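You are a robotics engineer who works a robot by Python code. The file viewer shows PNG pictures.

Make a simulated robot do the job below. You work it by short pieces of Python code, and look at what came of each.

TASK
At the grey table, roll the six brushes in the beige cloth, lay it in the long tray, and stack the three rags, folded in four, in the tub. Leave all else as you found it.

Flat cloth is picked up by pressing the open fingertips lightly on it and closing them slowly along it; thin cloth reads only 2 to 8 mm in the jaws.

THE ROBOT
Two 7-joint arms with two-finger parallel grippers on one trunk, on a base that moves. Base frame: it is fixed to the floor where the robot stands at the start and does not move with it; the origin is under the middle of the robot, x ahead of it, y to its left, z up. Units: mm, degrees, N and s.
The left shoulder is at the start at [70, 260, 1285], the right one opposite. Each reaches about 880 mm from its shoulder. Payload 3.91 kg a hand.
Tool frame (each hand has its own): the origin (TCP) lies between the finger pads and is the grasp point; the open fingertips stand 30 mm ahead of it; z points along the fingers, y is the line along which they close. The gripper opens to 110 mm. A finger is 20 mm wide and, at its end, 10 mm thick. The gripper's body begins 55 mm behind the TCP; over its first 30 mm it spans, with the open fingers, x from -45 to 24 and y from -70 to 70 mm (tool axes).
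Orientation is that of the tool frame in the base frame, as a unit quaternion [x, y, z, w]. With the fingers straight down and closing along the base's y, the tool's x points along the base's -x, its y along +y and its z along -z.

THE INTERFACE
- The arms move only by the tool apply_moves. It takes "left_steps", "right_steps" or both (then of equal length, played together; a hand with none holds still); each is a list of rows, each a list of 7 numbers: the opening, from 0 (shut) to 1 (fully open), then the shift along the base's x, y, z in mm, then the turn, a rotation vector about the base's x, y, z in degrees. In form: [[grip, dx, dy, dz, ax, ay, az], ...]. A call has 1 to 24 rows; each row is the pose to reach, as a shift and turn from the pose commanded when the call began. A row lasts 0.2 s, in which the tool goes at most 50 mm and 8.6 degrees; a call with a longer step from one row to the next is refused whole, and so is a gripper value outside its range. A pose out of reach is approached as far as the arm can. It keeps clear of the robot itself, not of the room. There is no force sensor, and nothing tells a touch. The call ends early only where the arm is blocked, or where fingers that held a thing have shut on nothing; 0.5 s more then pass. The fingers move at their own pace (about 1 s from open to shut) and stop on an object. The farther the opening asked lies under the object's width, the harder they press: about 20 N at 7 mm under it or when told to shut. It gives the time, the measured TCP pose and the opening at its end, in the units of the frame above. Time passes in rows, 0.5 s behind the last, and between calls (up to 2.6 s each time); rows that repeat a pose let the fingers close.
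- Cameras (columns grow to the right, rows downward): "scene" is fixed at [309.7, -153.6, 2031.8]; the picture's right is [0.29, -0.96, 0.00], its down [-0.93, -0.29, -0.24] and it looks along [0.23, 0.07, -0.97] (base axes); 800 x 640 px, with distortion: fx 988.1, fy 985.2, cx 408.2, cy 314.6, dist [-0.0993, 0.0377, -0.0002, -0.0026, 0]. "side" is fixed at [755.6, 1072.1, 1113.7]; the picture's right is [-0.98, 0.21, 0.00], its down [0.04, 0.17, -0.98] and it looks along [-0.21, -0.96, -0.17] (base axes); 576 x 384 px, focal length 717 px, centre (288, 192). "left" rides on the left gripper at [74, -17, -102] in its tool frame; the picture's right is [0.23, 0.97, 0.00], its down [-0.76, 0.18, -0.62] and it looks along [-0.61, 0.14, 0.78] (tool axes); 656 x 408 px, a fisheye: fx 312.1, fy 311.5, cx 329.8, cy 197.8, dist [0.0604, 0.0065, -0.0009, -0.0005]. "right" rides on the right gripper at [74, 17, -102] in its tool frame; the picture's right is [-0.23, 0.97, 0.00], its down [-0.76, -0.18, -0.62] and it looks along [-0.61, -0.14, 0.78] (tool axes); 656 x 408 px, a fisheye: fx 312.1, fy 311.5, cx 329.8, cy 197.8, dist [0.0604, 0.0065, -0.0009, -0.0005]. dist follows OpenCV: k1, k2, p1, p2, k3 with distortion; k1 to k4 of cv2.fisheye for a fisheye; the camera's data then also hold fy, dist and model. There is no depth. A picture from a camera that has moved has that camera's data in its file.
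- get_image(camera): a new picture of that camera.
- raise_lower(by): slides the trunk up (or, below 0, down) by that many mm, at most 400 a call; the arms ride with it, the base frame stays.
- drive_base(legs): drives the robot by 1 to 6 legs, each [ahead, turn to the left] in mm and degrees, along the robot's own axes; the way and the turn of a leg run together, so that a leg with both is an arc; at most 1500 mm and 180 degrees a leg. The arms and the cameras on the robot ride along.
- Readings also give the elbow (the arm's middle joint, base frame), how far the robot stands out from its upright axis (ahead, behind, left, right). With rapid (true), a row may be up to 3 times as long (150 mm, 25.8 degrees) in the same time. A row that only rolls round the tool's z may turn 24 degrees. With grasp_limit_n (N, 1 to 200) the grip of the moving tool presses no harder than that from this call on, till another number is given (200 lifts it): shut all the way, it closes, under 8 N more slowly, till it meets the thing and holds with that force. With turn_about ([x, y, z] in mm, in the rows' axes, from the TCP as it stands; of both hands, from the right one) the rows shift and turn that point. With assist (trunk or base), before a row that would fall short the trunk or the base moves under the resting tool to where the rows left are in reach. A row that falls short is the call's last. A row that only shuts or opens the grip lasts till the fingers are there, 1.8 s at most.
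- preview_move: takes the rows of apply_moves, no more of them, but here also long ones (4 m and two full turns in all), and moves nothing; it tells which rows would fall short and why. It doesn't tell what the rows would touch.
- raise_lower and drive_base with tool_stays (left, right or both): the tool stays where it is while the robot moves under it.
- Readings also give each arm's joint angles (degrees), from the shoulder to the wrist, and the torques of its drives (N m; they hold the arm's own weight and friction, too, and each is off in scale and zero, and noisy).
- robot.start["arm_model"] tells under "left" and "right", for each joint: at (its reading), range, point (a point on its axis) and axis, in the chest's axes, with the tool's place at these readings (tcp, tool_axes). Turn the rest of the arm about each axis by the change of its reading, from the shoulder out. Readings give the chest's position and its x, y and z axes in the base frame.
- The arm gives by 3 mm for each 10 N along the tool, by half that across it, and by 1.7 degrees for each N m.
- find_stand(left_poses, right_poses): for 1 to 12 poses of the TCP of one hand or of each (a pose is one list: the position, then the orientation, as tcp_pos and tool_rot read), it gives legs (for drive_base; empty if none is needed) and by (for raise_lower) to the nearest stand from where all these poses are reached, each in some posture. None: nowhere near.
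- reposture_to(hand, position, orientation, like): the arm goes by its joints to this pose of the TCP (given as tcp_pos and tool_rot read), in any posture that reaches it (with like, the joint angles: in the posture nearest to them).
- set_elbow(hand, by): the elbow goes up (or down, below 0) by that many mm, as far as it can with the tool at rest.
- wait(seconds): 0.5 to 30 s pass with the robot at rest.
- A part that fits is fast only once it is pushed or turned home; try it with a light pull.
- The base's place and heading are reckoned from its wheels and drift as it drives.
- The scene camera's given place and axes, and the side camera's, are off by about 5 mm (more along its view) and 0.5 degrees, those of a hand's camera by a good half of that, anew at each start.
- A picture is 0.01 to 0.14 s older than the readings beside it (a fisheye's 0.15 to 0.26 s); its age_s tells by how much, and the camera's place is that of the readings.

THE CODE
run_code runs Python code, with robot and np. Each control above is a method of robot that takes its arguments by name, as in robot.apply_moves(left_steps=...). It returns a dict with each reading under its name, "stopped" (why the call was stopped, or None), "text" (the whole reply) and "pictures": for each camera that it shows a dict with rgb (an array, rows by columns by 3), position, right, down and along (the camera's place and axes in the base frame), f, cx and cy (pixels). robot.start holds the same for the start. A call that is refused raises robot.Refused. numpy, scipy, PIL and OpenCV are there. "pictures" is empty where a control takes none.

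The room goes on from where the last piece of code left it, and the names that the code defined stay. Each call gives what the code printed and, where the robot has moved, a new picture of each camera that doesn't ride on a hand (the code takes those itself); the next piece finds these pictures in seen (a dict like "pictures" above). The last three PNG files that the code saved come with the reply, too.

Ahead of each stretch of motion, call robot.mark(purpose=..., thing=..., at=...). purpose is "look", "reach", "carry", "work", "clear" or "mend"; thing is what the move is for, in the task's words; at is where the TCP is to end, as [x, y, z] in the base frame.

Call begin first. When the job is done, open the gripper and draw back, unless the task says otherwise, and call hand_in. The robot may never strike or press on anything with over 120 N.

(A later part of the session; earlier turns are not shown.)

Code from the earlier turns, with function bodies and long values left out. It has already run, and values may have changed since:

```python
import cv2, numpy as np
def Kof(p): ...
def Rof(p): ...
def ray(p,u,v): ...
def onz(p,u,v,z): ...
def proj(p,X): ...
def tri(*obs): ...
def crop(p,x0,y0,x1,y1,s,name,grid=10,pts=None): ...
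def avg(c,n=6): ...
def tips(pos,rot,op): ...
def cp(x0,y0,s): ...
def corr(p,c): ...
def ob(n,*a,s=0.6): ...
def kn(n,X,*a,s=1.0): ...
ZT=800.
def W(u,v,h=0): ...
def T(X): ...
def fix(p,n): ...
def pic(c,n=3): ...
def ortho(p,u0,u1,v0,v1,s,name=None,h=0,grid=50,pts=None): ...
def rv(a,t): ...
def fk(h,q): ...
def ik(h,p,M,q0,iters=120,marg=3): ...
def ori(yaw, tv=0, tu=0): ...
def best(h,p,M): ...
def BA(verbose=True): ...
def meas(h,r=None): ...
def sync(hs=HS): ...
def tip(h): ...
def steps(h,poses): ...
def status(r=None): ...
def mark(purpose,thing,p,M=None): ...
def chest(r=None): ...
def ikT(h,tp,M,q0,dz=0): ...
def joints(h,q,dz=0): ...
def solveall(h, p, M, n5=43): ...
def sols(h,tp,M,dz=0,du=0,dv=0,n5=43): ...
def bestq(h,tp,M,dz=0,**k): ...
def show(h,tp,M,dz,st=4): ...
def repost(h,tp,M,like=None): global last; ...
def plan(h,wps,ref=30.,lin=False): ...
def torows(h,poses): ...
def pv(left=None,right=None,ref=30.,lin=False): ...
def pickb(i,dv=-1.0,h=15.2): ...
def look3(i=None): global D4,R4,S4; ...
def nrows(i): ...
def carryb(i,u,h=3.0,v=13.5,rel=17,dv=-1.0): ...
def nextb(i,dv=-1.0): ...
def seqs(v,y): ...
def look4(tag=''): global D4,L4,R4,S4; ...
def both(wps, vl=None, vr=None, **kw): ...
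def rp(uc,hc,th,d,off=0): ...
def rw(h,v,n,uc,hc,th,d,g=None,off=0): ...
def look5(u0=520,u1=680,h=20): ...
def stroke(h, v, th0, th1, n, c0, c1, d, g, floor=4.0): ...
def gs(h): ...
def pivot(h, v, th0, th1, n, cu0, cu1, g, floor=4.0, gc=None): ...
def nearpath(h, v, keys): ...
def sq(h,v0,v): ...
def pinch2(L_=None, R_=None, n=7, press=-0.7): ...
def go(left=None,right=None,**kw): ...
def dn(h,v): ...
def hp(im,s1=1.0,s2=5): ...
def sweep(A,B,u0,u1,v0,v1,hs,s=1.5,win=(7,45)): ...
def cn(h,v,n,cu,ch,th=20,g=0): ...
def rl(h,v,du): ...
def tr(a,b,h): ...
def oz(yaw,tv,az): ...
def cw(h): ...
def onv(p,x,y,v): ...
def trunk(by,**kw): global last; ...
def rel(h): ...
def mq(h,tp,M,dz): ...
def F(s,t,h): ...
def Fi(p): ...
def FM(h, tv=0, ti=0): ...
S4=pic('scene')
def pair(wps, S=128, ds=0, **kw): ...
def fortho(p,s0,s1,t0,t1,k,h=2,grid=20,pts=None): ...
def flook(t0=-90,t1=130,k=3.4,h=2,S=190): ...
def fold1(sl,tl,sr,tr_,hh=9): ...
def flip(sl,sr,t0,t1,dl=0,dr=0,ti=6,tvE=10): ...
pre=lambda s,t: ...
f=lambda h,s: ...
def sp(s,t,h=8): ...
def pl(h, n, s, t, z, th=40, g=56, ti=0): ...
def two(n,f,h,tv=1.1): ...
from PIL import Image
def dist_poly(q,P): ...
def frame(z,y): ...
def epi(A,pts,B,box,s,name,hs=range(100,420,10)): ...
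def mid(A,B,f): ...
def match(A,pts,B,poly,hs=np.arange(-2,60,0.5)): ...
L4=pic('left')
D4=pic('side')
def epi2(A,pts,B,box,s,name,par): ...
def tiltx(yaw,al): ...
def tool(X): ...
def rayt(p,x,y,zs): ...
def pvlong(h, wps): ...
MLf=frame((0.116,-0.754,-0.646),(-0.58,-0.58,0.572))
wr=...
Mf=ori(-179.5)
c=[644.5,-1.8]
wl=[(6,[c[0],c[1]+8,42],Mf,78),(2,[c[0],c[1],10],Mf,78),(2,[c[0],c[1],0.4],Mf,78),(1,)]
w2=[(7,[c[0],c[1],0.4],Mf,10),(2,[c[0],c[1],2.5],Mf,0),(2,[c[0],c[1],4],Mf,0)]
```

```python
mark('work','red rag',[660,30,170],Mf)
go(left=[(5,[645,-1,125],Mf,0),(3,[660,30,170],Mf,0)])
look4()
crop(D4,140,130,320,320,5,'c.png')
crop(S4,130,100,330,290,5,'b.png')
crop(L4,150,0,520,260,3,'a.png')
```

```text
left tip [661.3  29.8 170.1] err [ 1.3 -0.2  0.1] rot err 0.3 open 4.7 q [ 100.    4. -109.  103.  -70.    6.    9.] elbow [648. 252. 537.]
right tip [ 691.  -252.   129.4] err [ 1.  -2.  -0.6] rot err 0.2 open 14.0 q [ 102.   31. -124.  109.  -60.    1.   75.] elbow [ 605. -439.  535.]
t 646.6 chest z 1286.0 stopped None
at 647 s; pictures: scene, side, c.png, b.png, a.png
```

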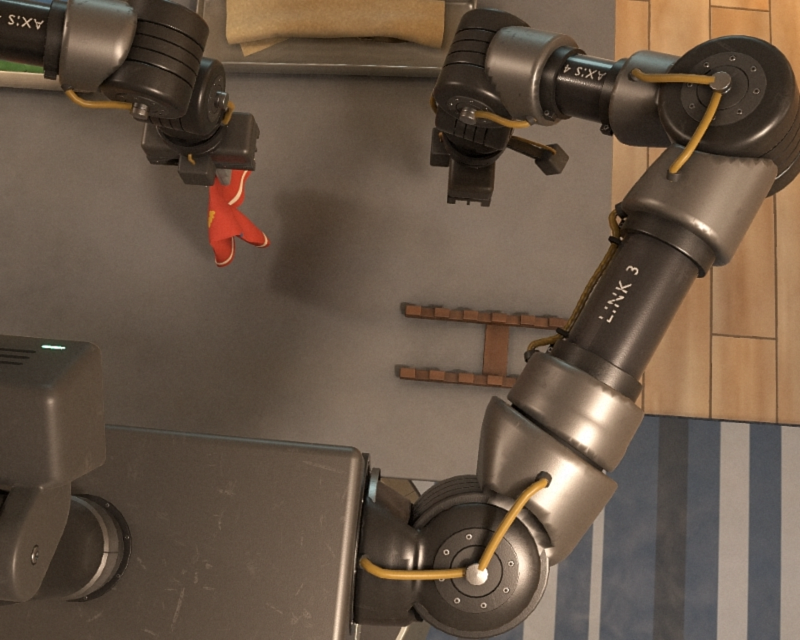

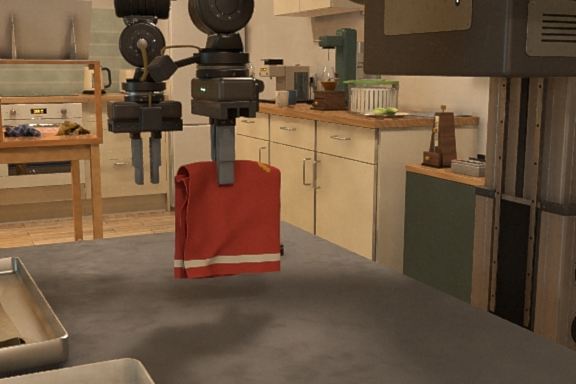

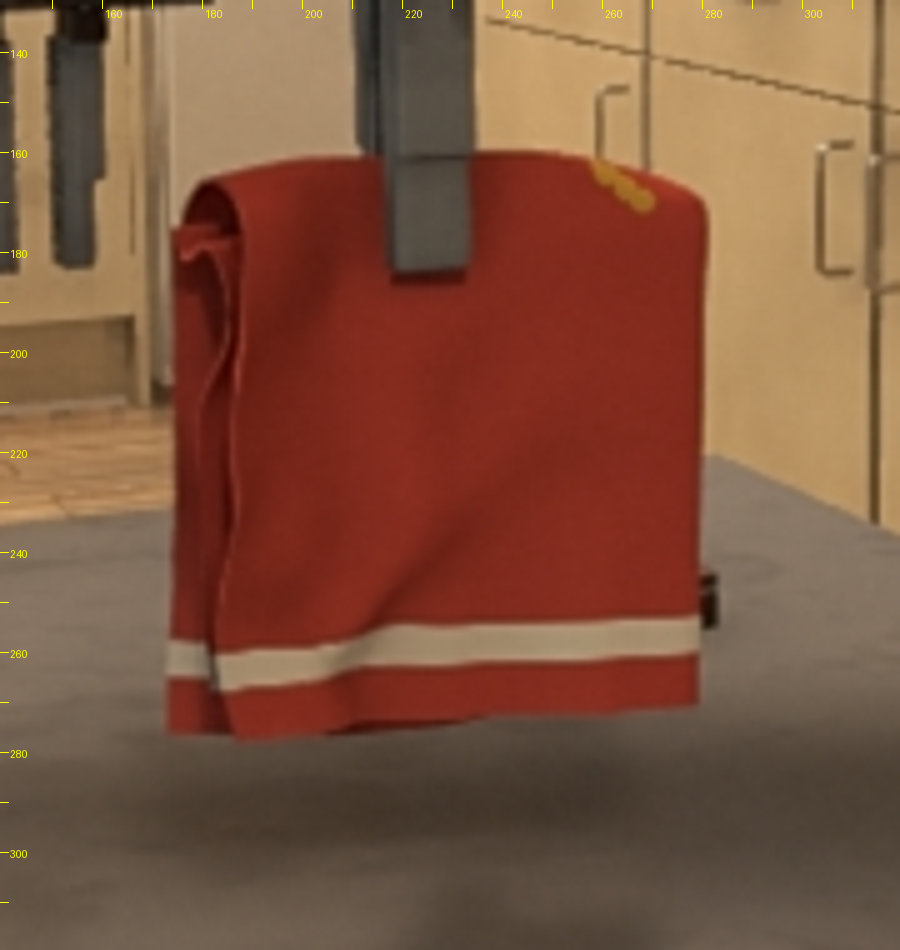

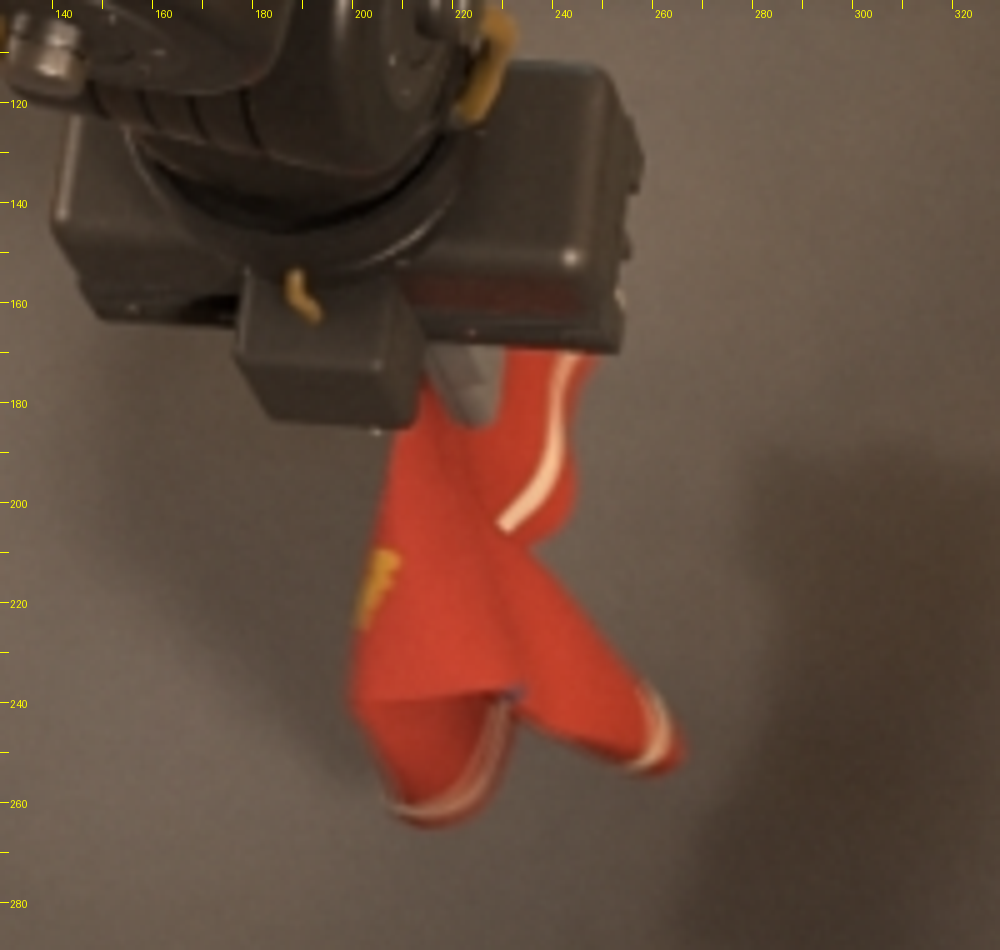

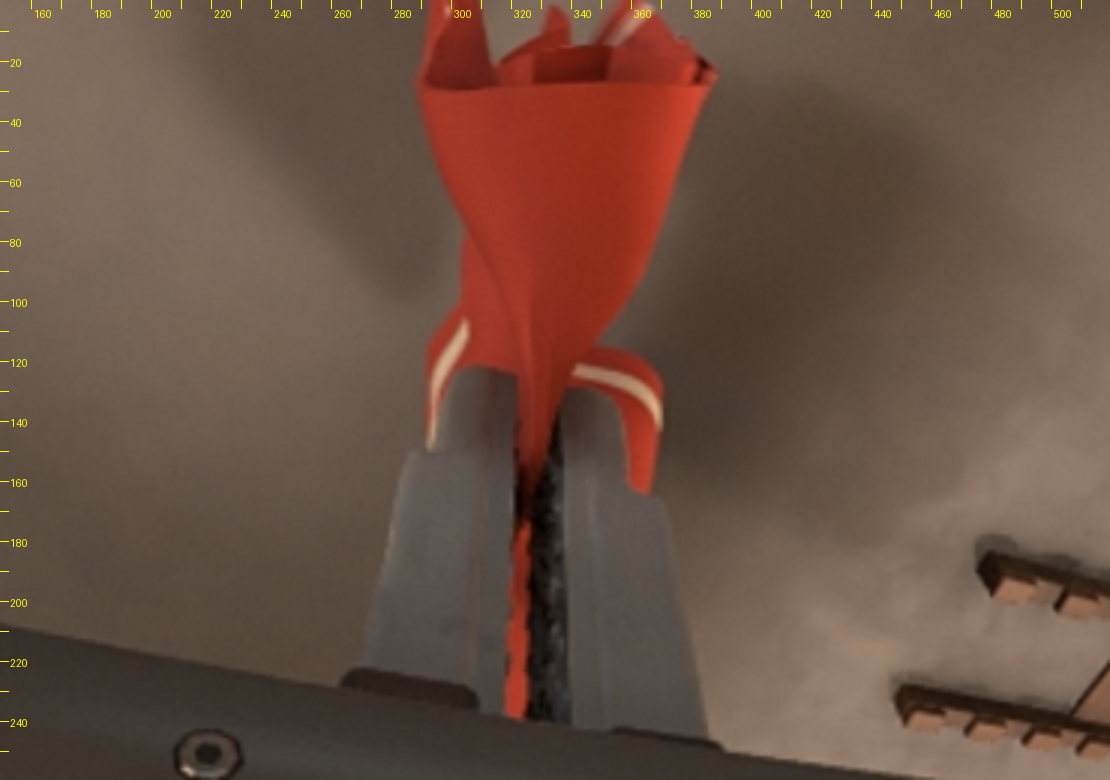

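```python
w1=[(9,[820,215,205],ori(-125,12),0),(7,[990,355,197],ori(-90,48),0),(3,[1064,362,186],ori(-90,55),0),(1,)]
w2=[(2,[1066,362,143],ori(-90,55),0),(2,[1035,363,114],ori(-90,52),0),(3,[985,364,88],ori(-90,50),0),(2,[945,365,67],ori(-90,48),0),(2,[914,366,52],ori(-90,46),0)]
if pv(w1,None):
    mark('carry','red rag',[888,366,40],ori(-90,44))
    go(left=w1)
    L4=pic('left'); Image.fromarray(L4['rgb']).resize((1312,816),Image.LANCZOS).save('a.png')
    pv(w2,None)
```

```text
left 20 rows; max step 33.7 mm 7.1 deg
every row is in reach
left tip [1064.8  362.1  185.8] err [ 0.8  0.1 -0.2] rot err 0.5 open 4.7 q [  84.   30. -108.   51.  -19.  -13.   21.] elbow [610. 421. 431.]
right tip [ 691.  -251.8  129.5] err [ 1.  -1.8 -0.5] rot err 0.4 open 14.0 q [ 103.   31. -124.  109.  -60.    2.   75.] elbow [ 604. -438.  535.]
t 652.7 chest z 1284.4 stopped None
left 11 rows; max step 23.5 mm 1.5 deg
every row is in reach
at 653 s; pictures: scene, side, a.png
```

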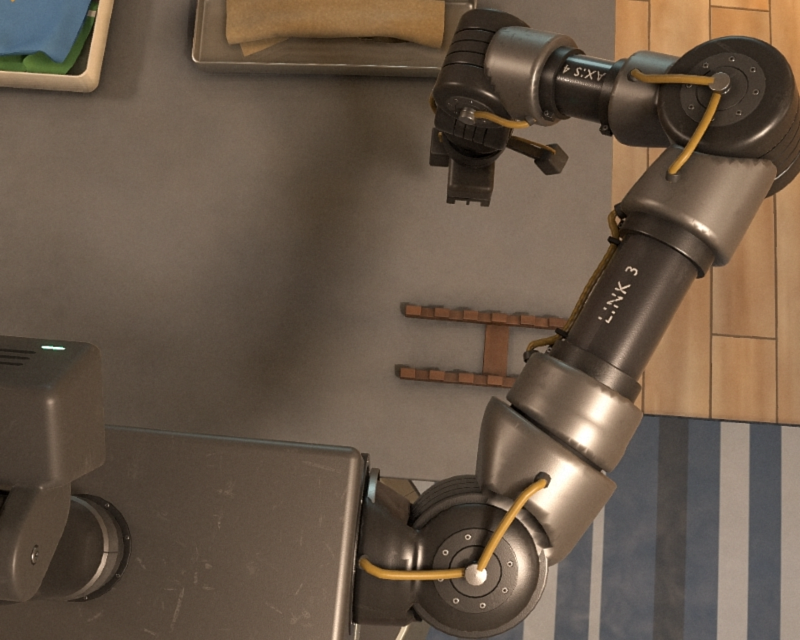

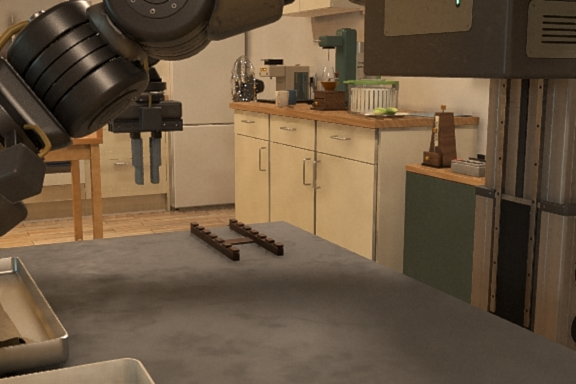

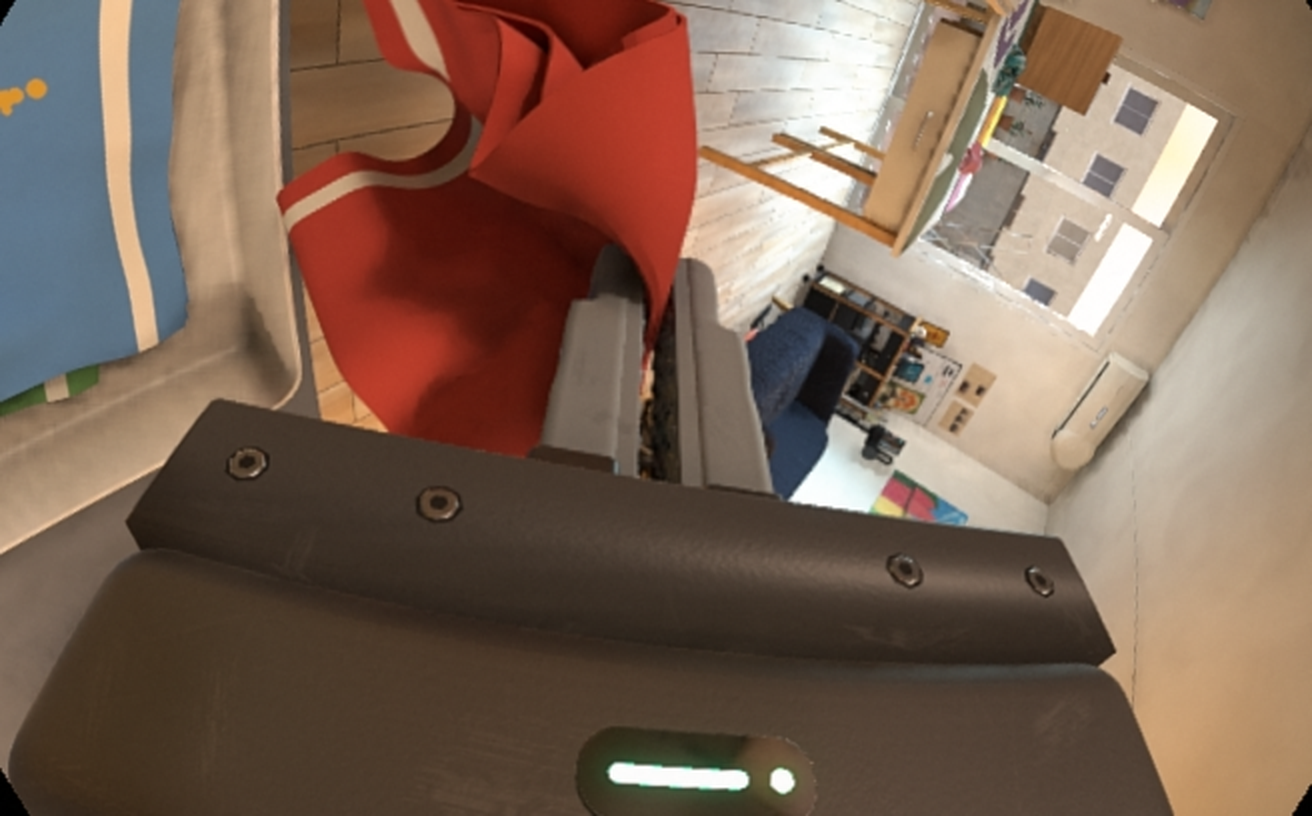

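```python
L4=pic('left'); Image.fromarray(L4['rgb']).resize((1312,816),Image.LANCZOS).save('a.png')
for x,y in [(139,99),(170,77),(226,52),(197,33),(183,0),(165,180),(193,215)]:
    print((x,y),[np.round(T(onz(L4,x,y,ZT+h))[:2]) for h in (60,75,90,120,160)])
print('rim',[np.round(T(onz(L4,x,y,ZT+50))[:2]) for x,y in [(140,10),(141,90),(150,180)]])
for p,t in (([1080,362,186],55),([1064,362,186],45),([1064,362,186],40),([1060,362,150],38),([1075,362,145],48)):
    print(p,t); pv([(3,p,ori(-90,t),0)],None)
```

```text
(139, 99) [array([1032.,  344.]), array([1026.,  351.]), array([1019.,  358.]), array([1006.,  372.]), array([988., 390.])]
(170, 77) [array([1056.,  355.]), array([1048.,  361.]), array([1039.,  367.]), array([1022.,  379.]), array([1000.,  395.])]
(226, 52) [array([1104.,  367.]), array([1092.,  372.]), array([1080.,  377.]), array([1055.,  387.]), array([1023.,  401.])]
(197, 33) [array([1077.,  383.]), array([1067.,  387.]), array([1057.,  391.]), array([1036.,  398.]), array([1010.,  408.])]
(183, 0) [array([1064.,  406.]), array([1055.,  408.]), array([1046.,  410.]), array([1028.,  414.]), array([1004.,  419.])]
(165, 180) [array([1047.,  271.]), array([1039.,  283.]), array([1032.,  296.]), array([1016.,  321.]), array([996., 355.])]
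(193, 215) [array([1072.,  217.]), array([1063.,  234.]), array([1053.,  250.]), array([1033.,  284.]), array([1008.,  329.])]
rim [array([1039.,  400.]), array([1039.,  346.]), array([1038.,  269.])]
[1080, 362, 186] 55
left 3 rows; max step 5.3 mm 0.0 deg
every row is in reach
[1064, 362, 186] 45
left 3 rows; max step 1.7 mm 3.3 deg
every row is in reach
[1064, 362, 186] 40
left 3 rows; max step 2.6 mm 5.0 deg
every row is in reach
[1060, 362, 150] 38
left 3 rows; max step 10.1 mm 5.7 deg
every row is in reach
[1075, 362, 145] 48
left 3 rows; max step 13.5 mm 2.3 deg
every row is in reach
at 654 s; pictures: scene, side, a.png
```

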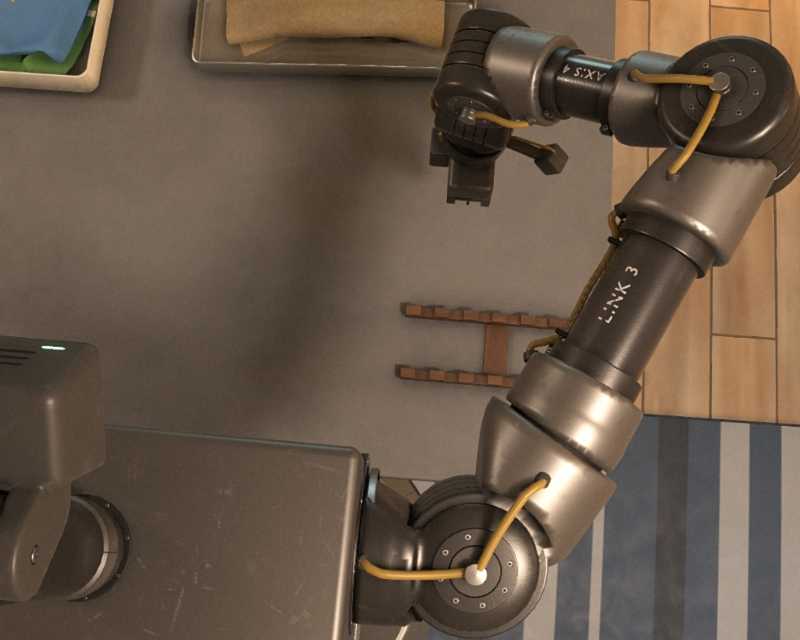

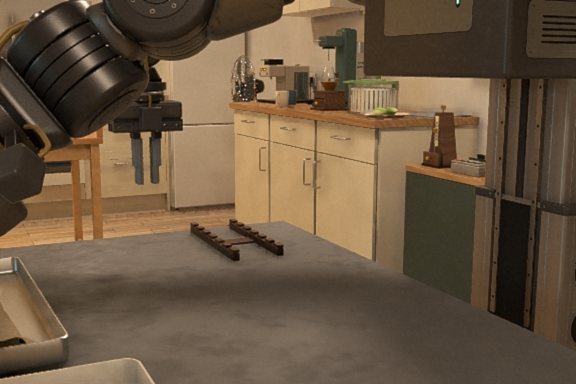

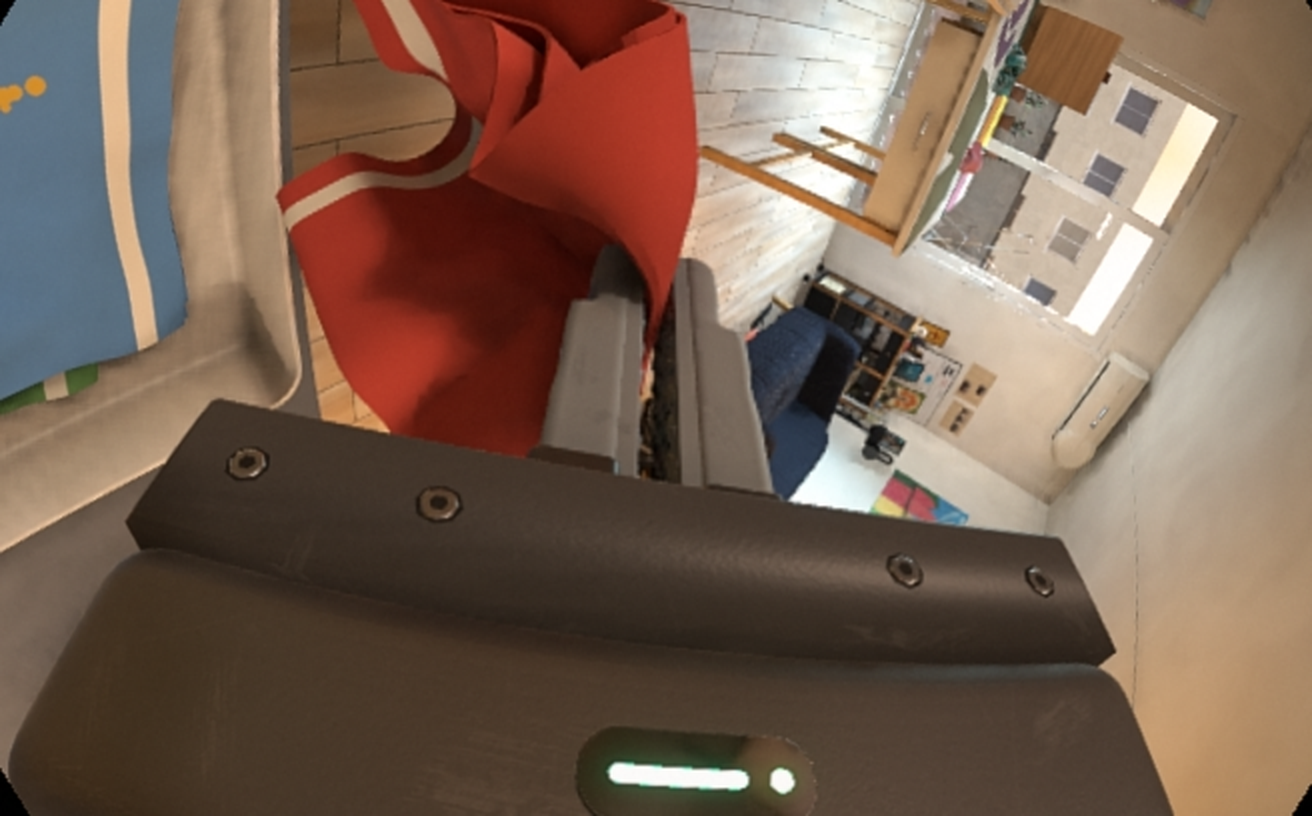

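```python
w=[(3,[1080,362,180],ori(-90,44),0),(2,[1082,362,146],ori(-90,44),0)]
if pv(w,None):
    mark('carry','red rag',[888,366,40],ori(-90,44))
    go(left=w)
    L4=pic('left'); Image.fromarray(L4['rgb']).resize((1312,816),Image.LANCZOS).save('a.png')
```

```text
left 5 rows; max step 21.8 mm 3.7 deg
every row is in reach
left tip [1080.   360.4  146.8] err [-2.  -1.6  0.8] rot err 0.4 open 4.7 q [  80.   11. -146.   12.  -12.   23.   52.] elbow [636. 309. 389.]
right tip [ 690.5 -252.1  129.3] err [ 0.5 -2.1 -0.7] rot err 0.3 open 14.0 q [ 102.   31. -124.  109.  -60.    1.   75.] elbow [ 605. -438.  536.]
t 655.4 chest z 1288.2 stopped None
at 655 s; pictures: scene, side, a.png
```

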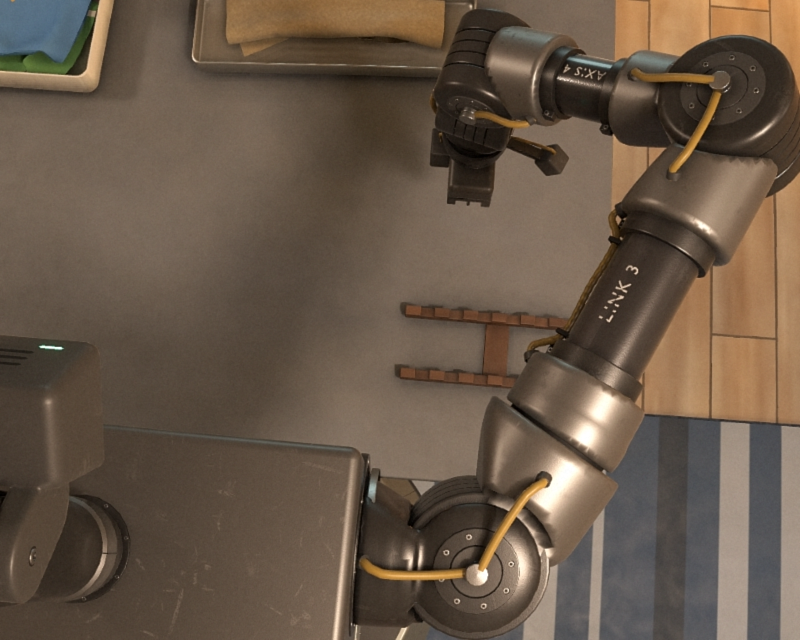

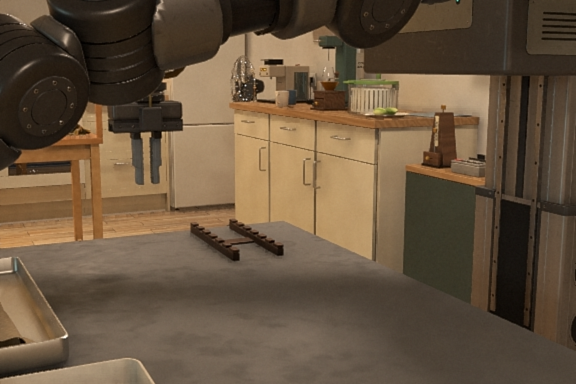

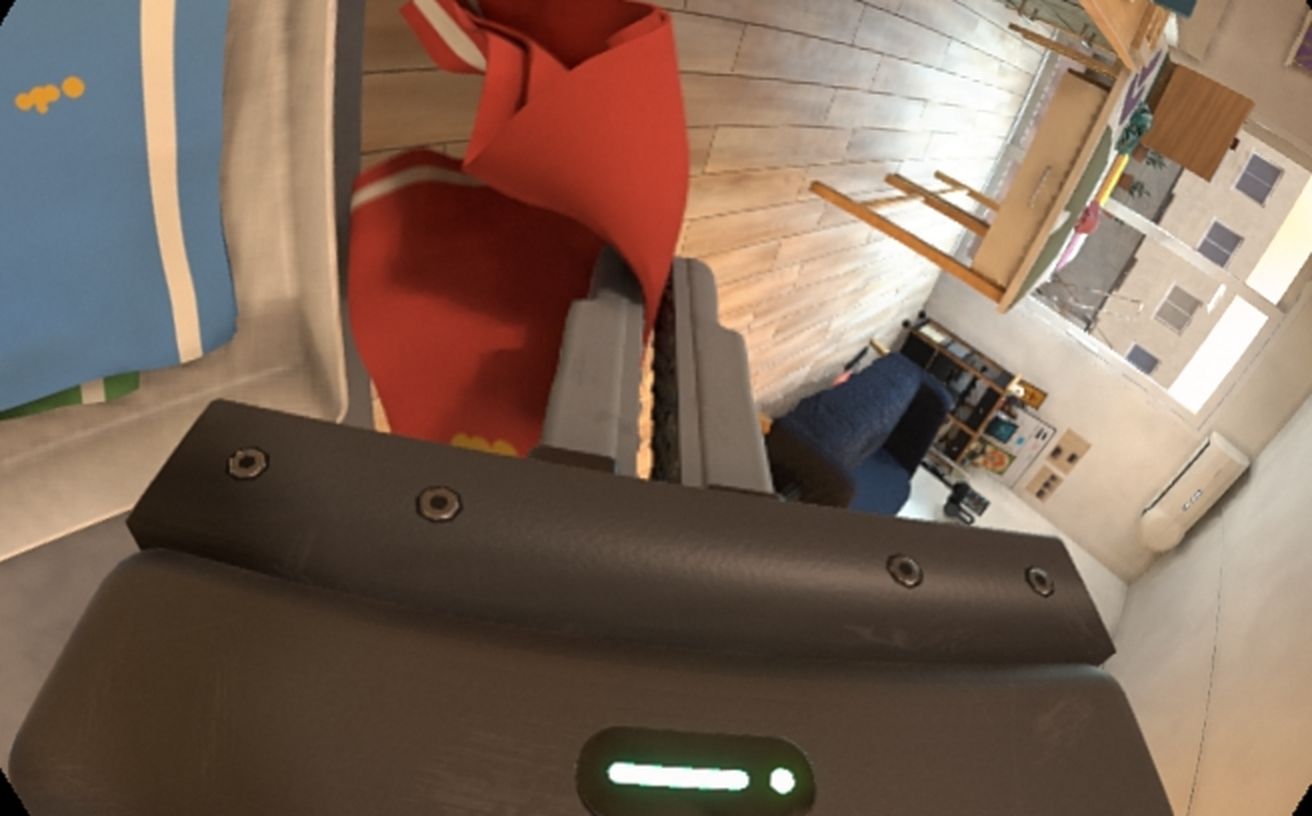

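```python
w=[(2,[1076,345,138],ori(-90,46),0),(3,[1040,358,114],ori(-90,48),0),(3,[990,370,88],ori(-90,48),0)]
if pv(w,None):
    go(left=w)
    L4=pic('left'); Image.fromarray(L4['rgb']).resize((1312,816),Image.LANCZOS).save('a.png')
```

```text
left 8 rows; max step 20.7 mm 1.0 deg
every row is in reach
left tip [990.5 369.5  87.9] err [ 0.5 -0.5 -0.1] rot err 0.7 open 4.7 q [  81.   34. -121.   62.  -14.  -16.   30.] elbow [594. 446. 417.]
right tip [ 690.9 -251.6  129.6] err [ 0.9 -1.6 -0.4] rot err 0.3 open 14.0 q [ 102.   31. -124.  109.  -60.    1.   75.] elbow [ 605. -439.  536.]
t 658.4 chest z 1287.6 stopped None
at 658 s; pictures: scene, side, a.png
```

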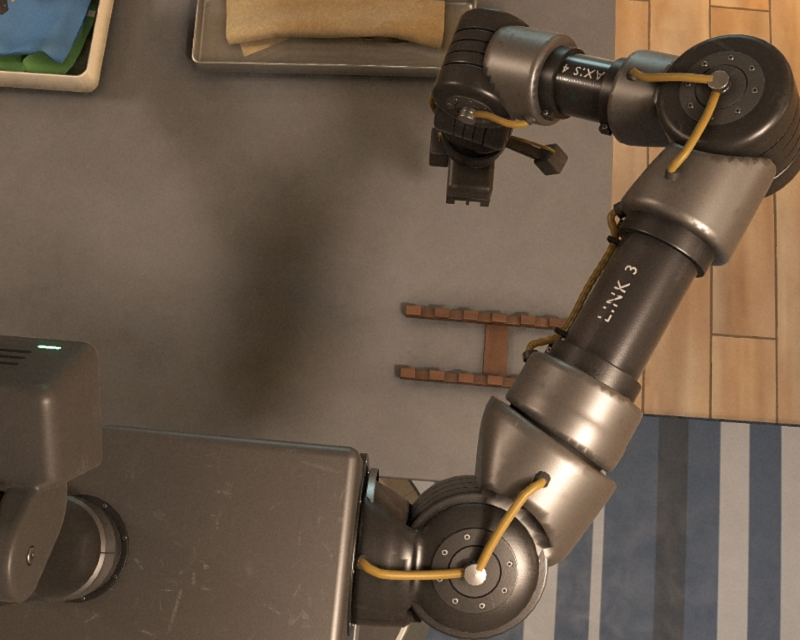

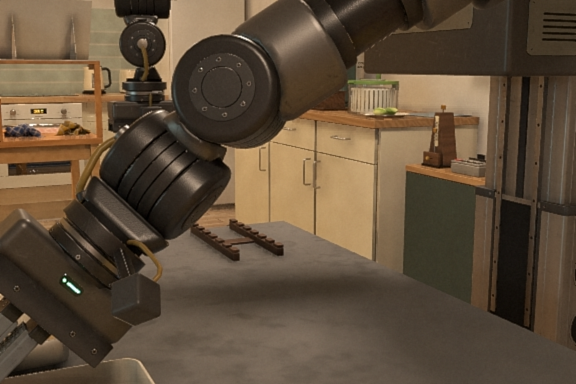

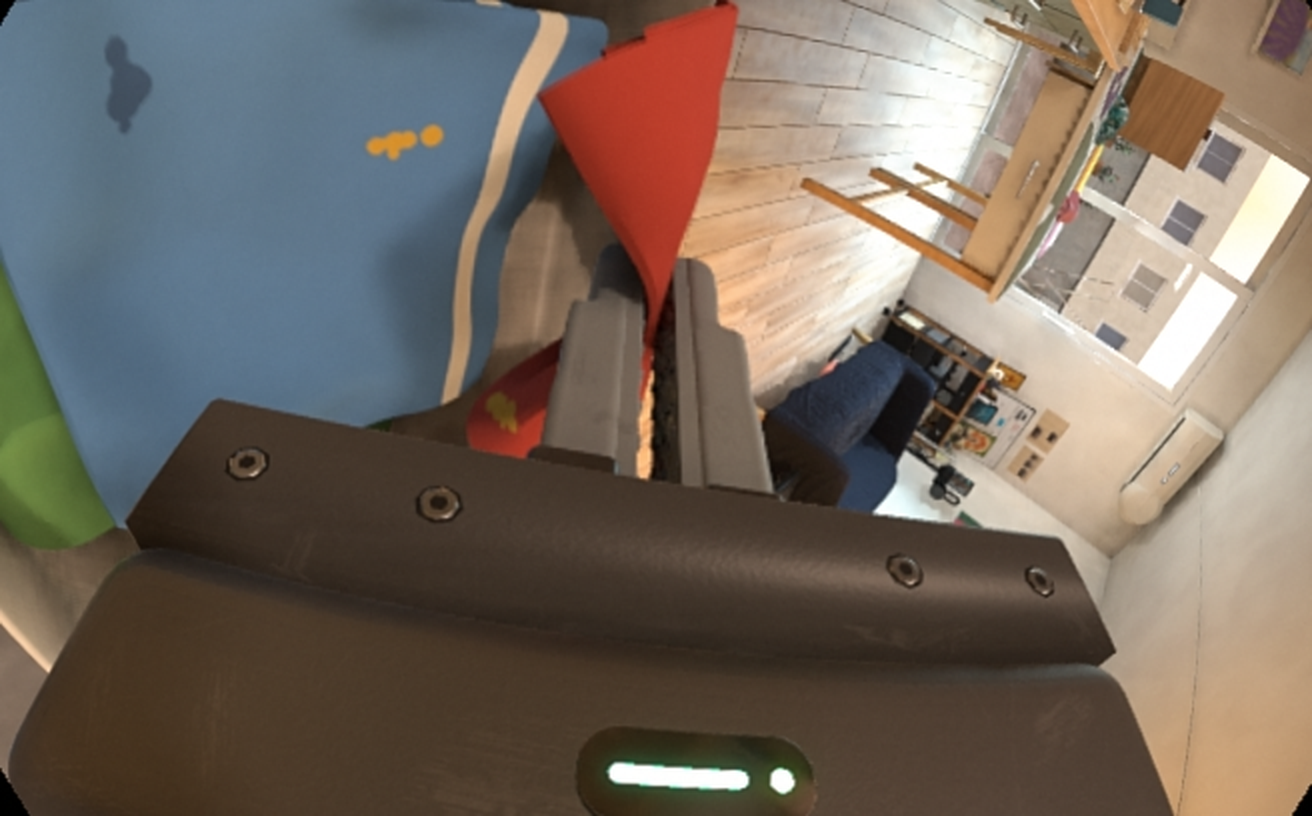

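```python
w=[(3,[945,369,67],ori(-90,47),0),(3,[910,368,50],ori(-90,46),0)]
if pv(w,None):
    go(left=w)
    look4()
    Image.fromarray(L4['rgb']).resize((1312,816),Image.LANCZOS).save('a.png')
    ortho(L4,800,1080,220,500,3,'b.png',32,20)
    crop(S4,0,0,140,110,7,'c.png')
```

```text
left 6 rows; max step 17.6 mm 0.3 deg
every row is in reach
left tip [911.3 367.6  50.1] err [ 1.3 -0.4  0.1] rot err 0.4 open 4.7 q [  80.   42. -124.   79.  -10.  -28.   30.] elbow [562. 488. 411.]
right tip [ 690.9 -251.7  129.6] err [ 0.9 -1.7 -0.4] rot err 0.3 open 14.0 q [ 102.   31. -124.  109.  -60.    1.   75.] elbow [ 605. -439.  536.]
t 660.3 chest z 1287.0 stopped None
at 660 s; pictures: scene, side, a.png, b.png, c.png
```

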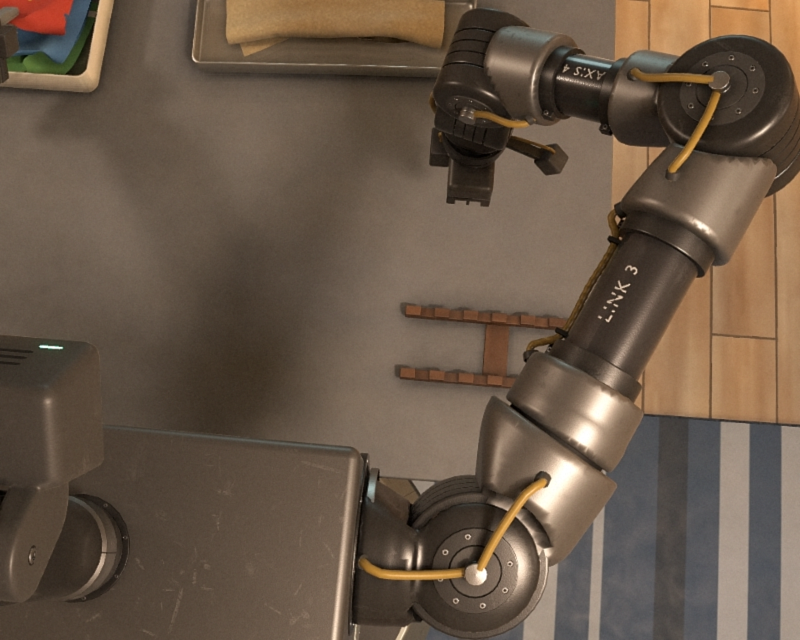

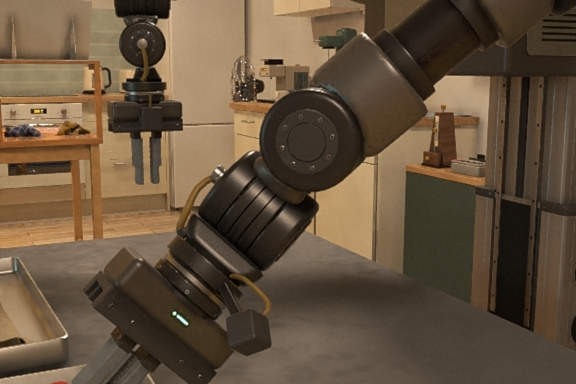

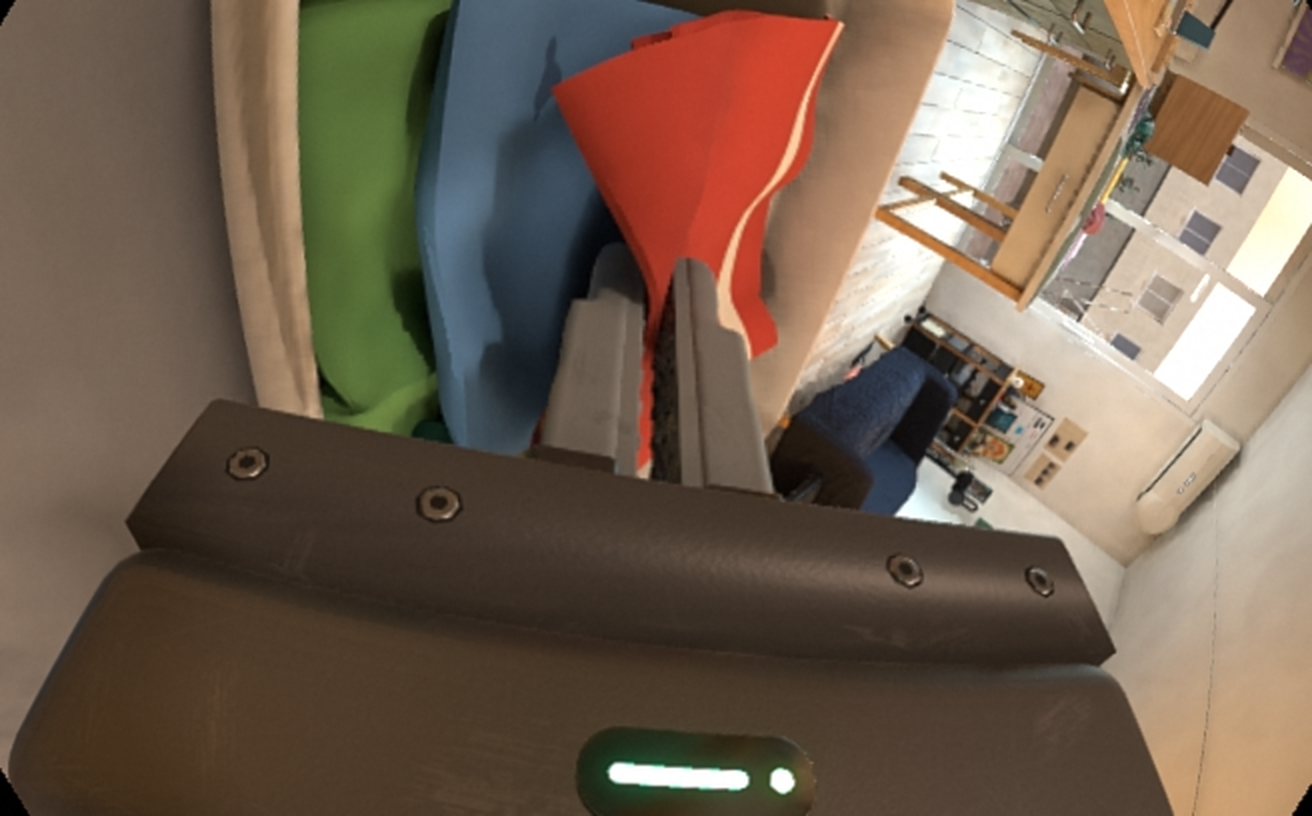

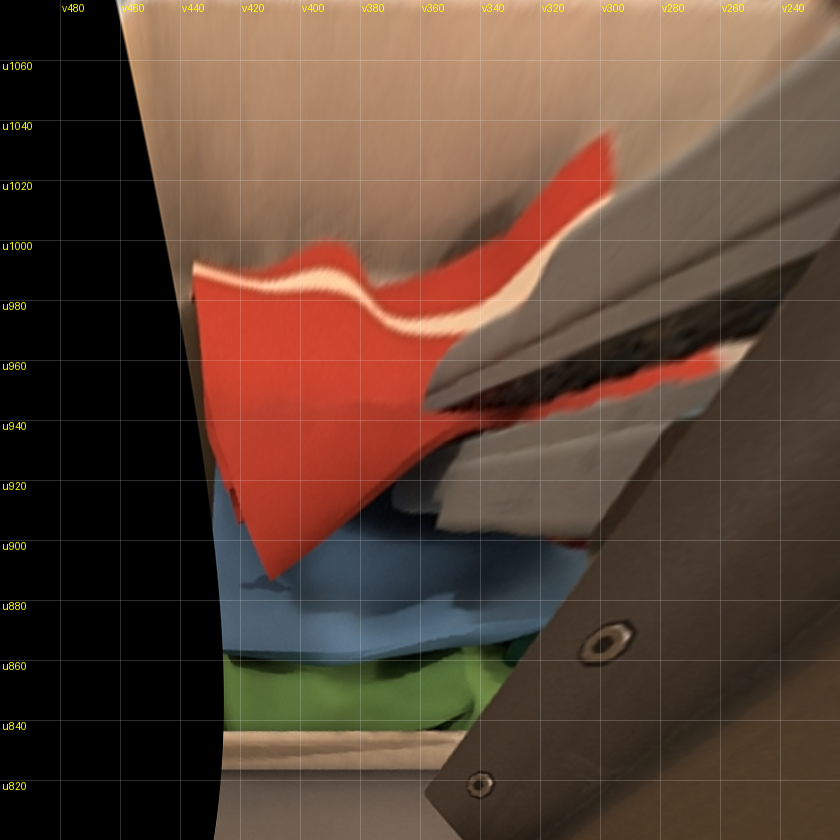

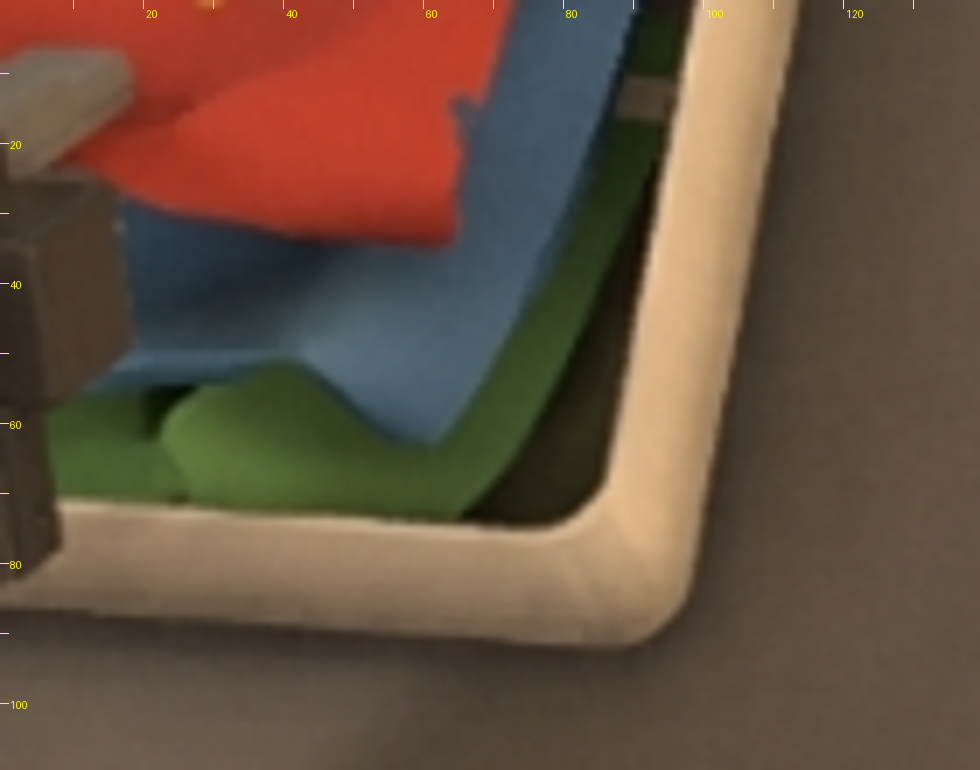

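```python
wl=[(3,[883,366,37],ori(-90,43),0),(2,[883,366,37],ori(-90,43),17),(3,[857,366,68],ori(-90,39),17),(5,[860,372,160],ori(-90,15),50)]
if pv(wl,None):
    mark('carry','red rag',[883,366,37],ori(-90,43))
    go(left=wl[:1],quiet=True)
    mark('clear','red rag',[860,372,160],ori(-90,15))
    go(left=wl[1:])
    look4()
    Image.fromarray(L4['rgb']).resize((1312,816),Image.LANCZOS).save('a.png')
    ortho(L4,800,1080,220,500,3,'b.png',30,20)
    crop(S4,0,0,140,110,7,'c.png')
```

```text
left 13 rows; max step 23.6 mm 4.8 deg
every row is in reach
left tip [861.  370.7 160.2] err [ 1.  -1.3  0.2] rot err 0.3 open 49.9 q [ 100.   38. -120.   77.  -56.    3.   41.] elbow [584. 467. 519.]
right tip [ 691.  -252.1  129.4] err [ 1.  -2.1 -0.6] rot err 0.4 open 14.0 q [ 102.   31. -124.  109.  -60.    1.   75.] elbow [ 605. -439.  536.]
t 663.9 chest z 1287.2 stopped None
at 664 s; pictures: scene, side, a.png, b.png, c.png
```

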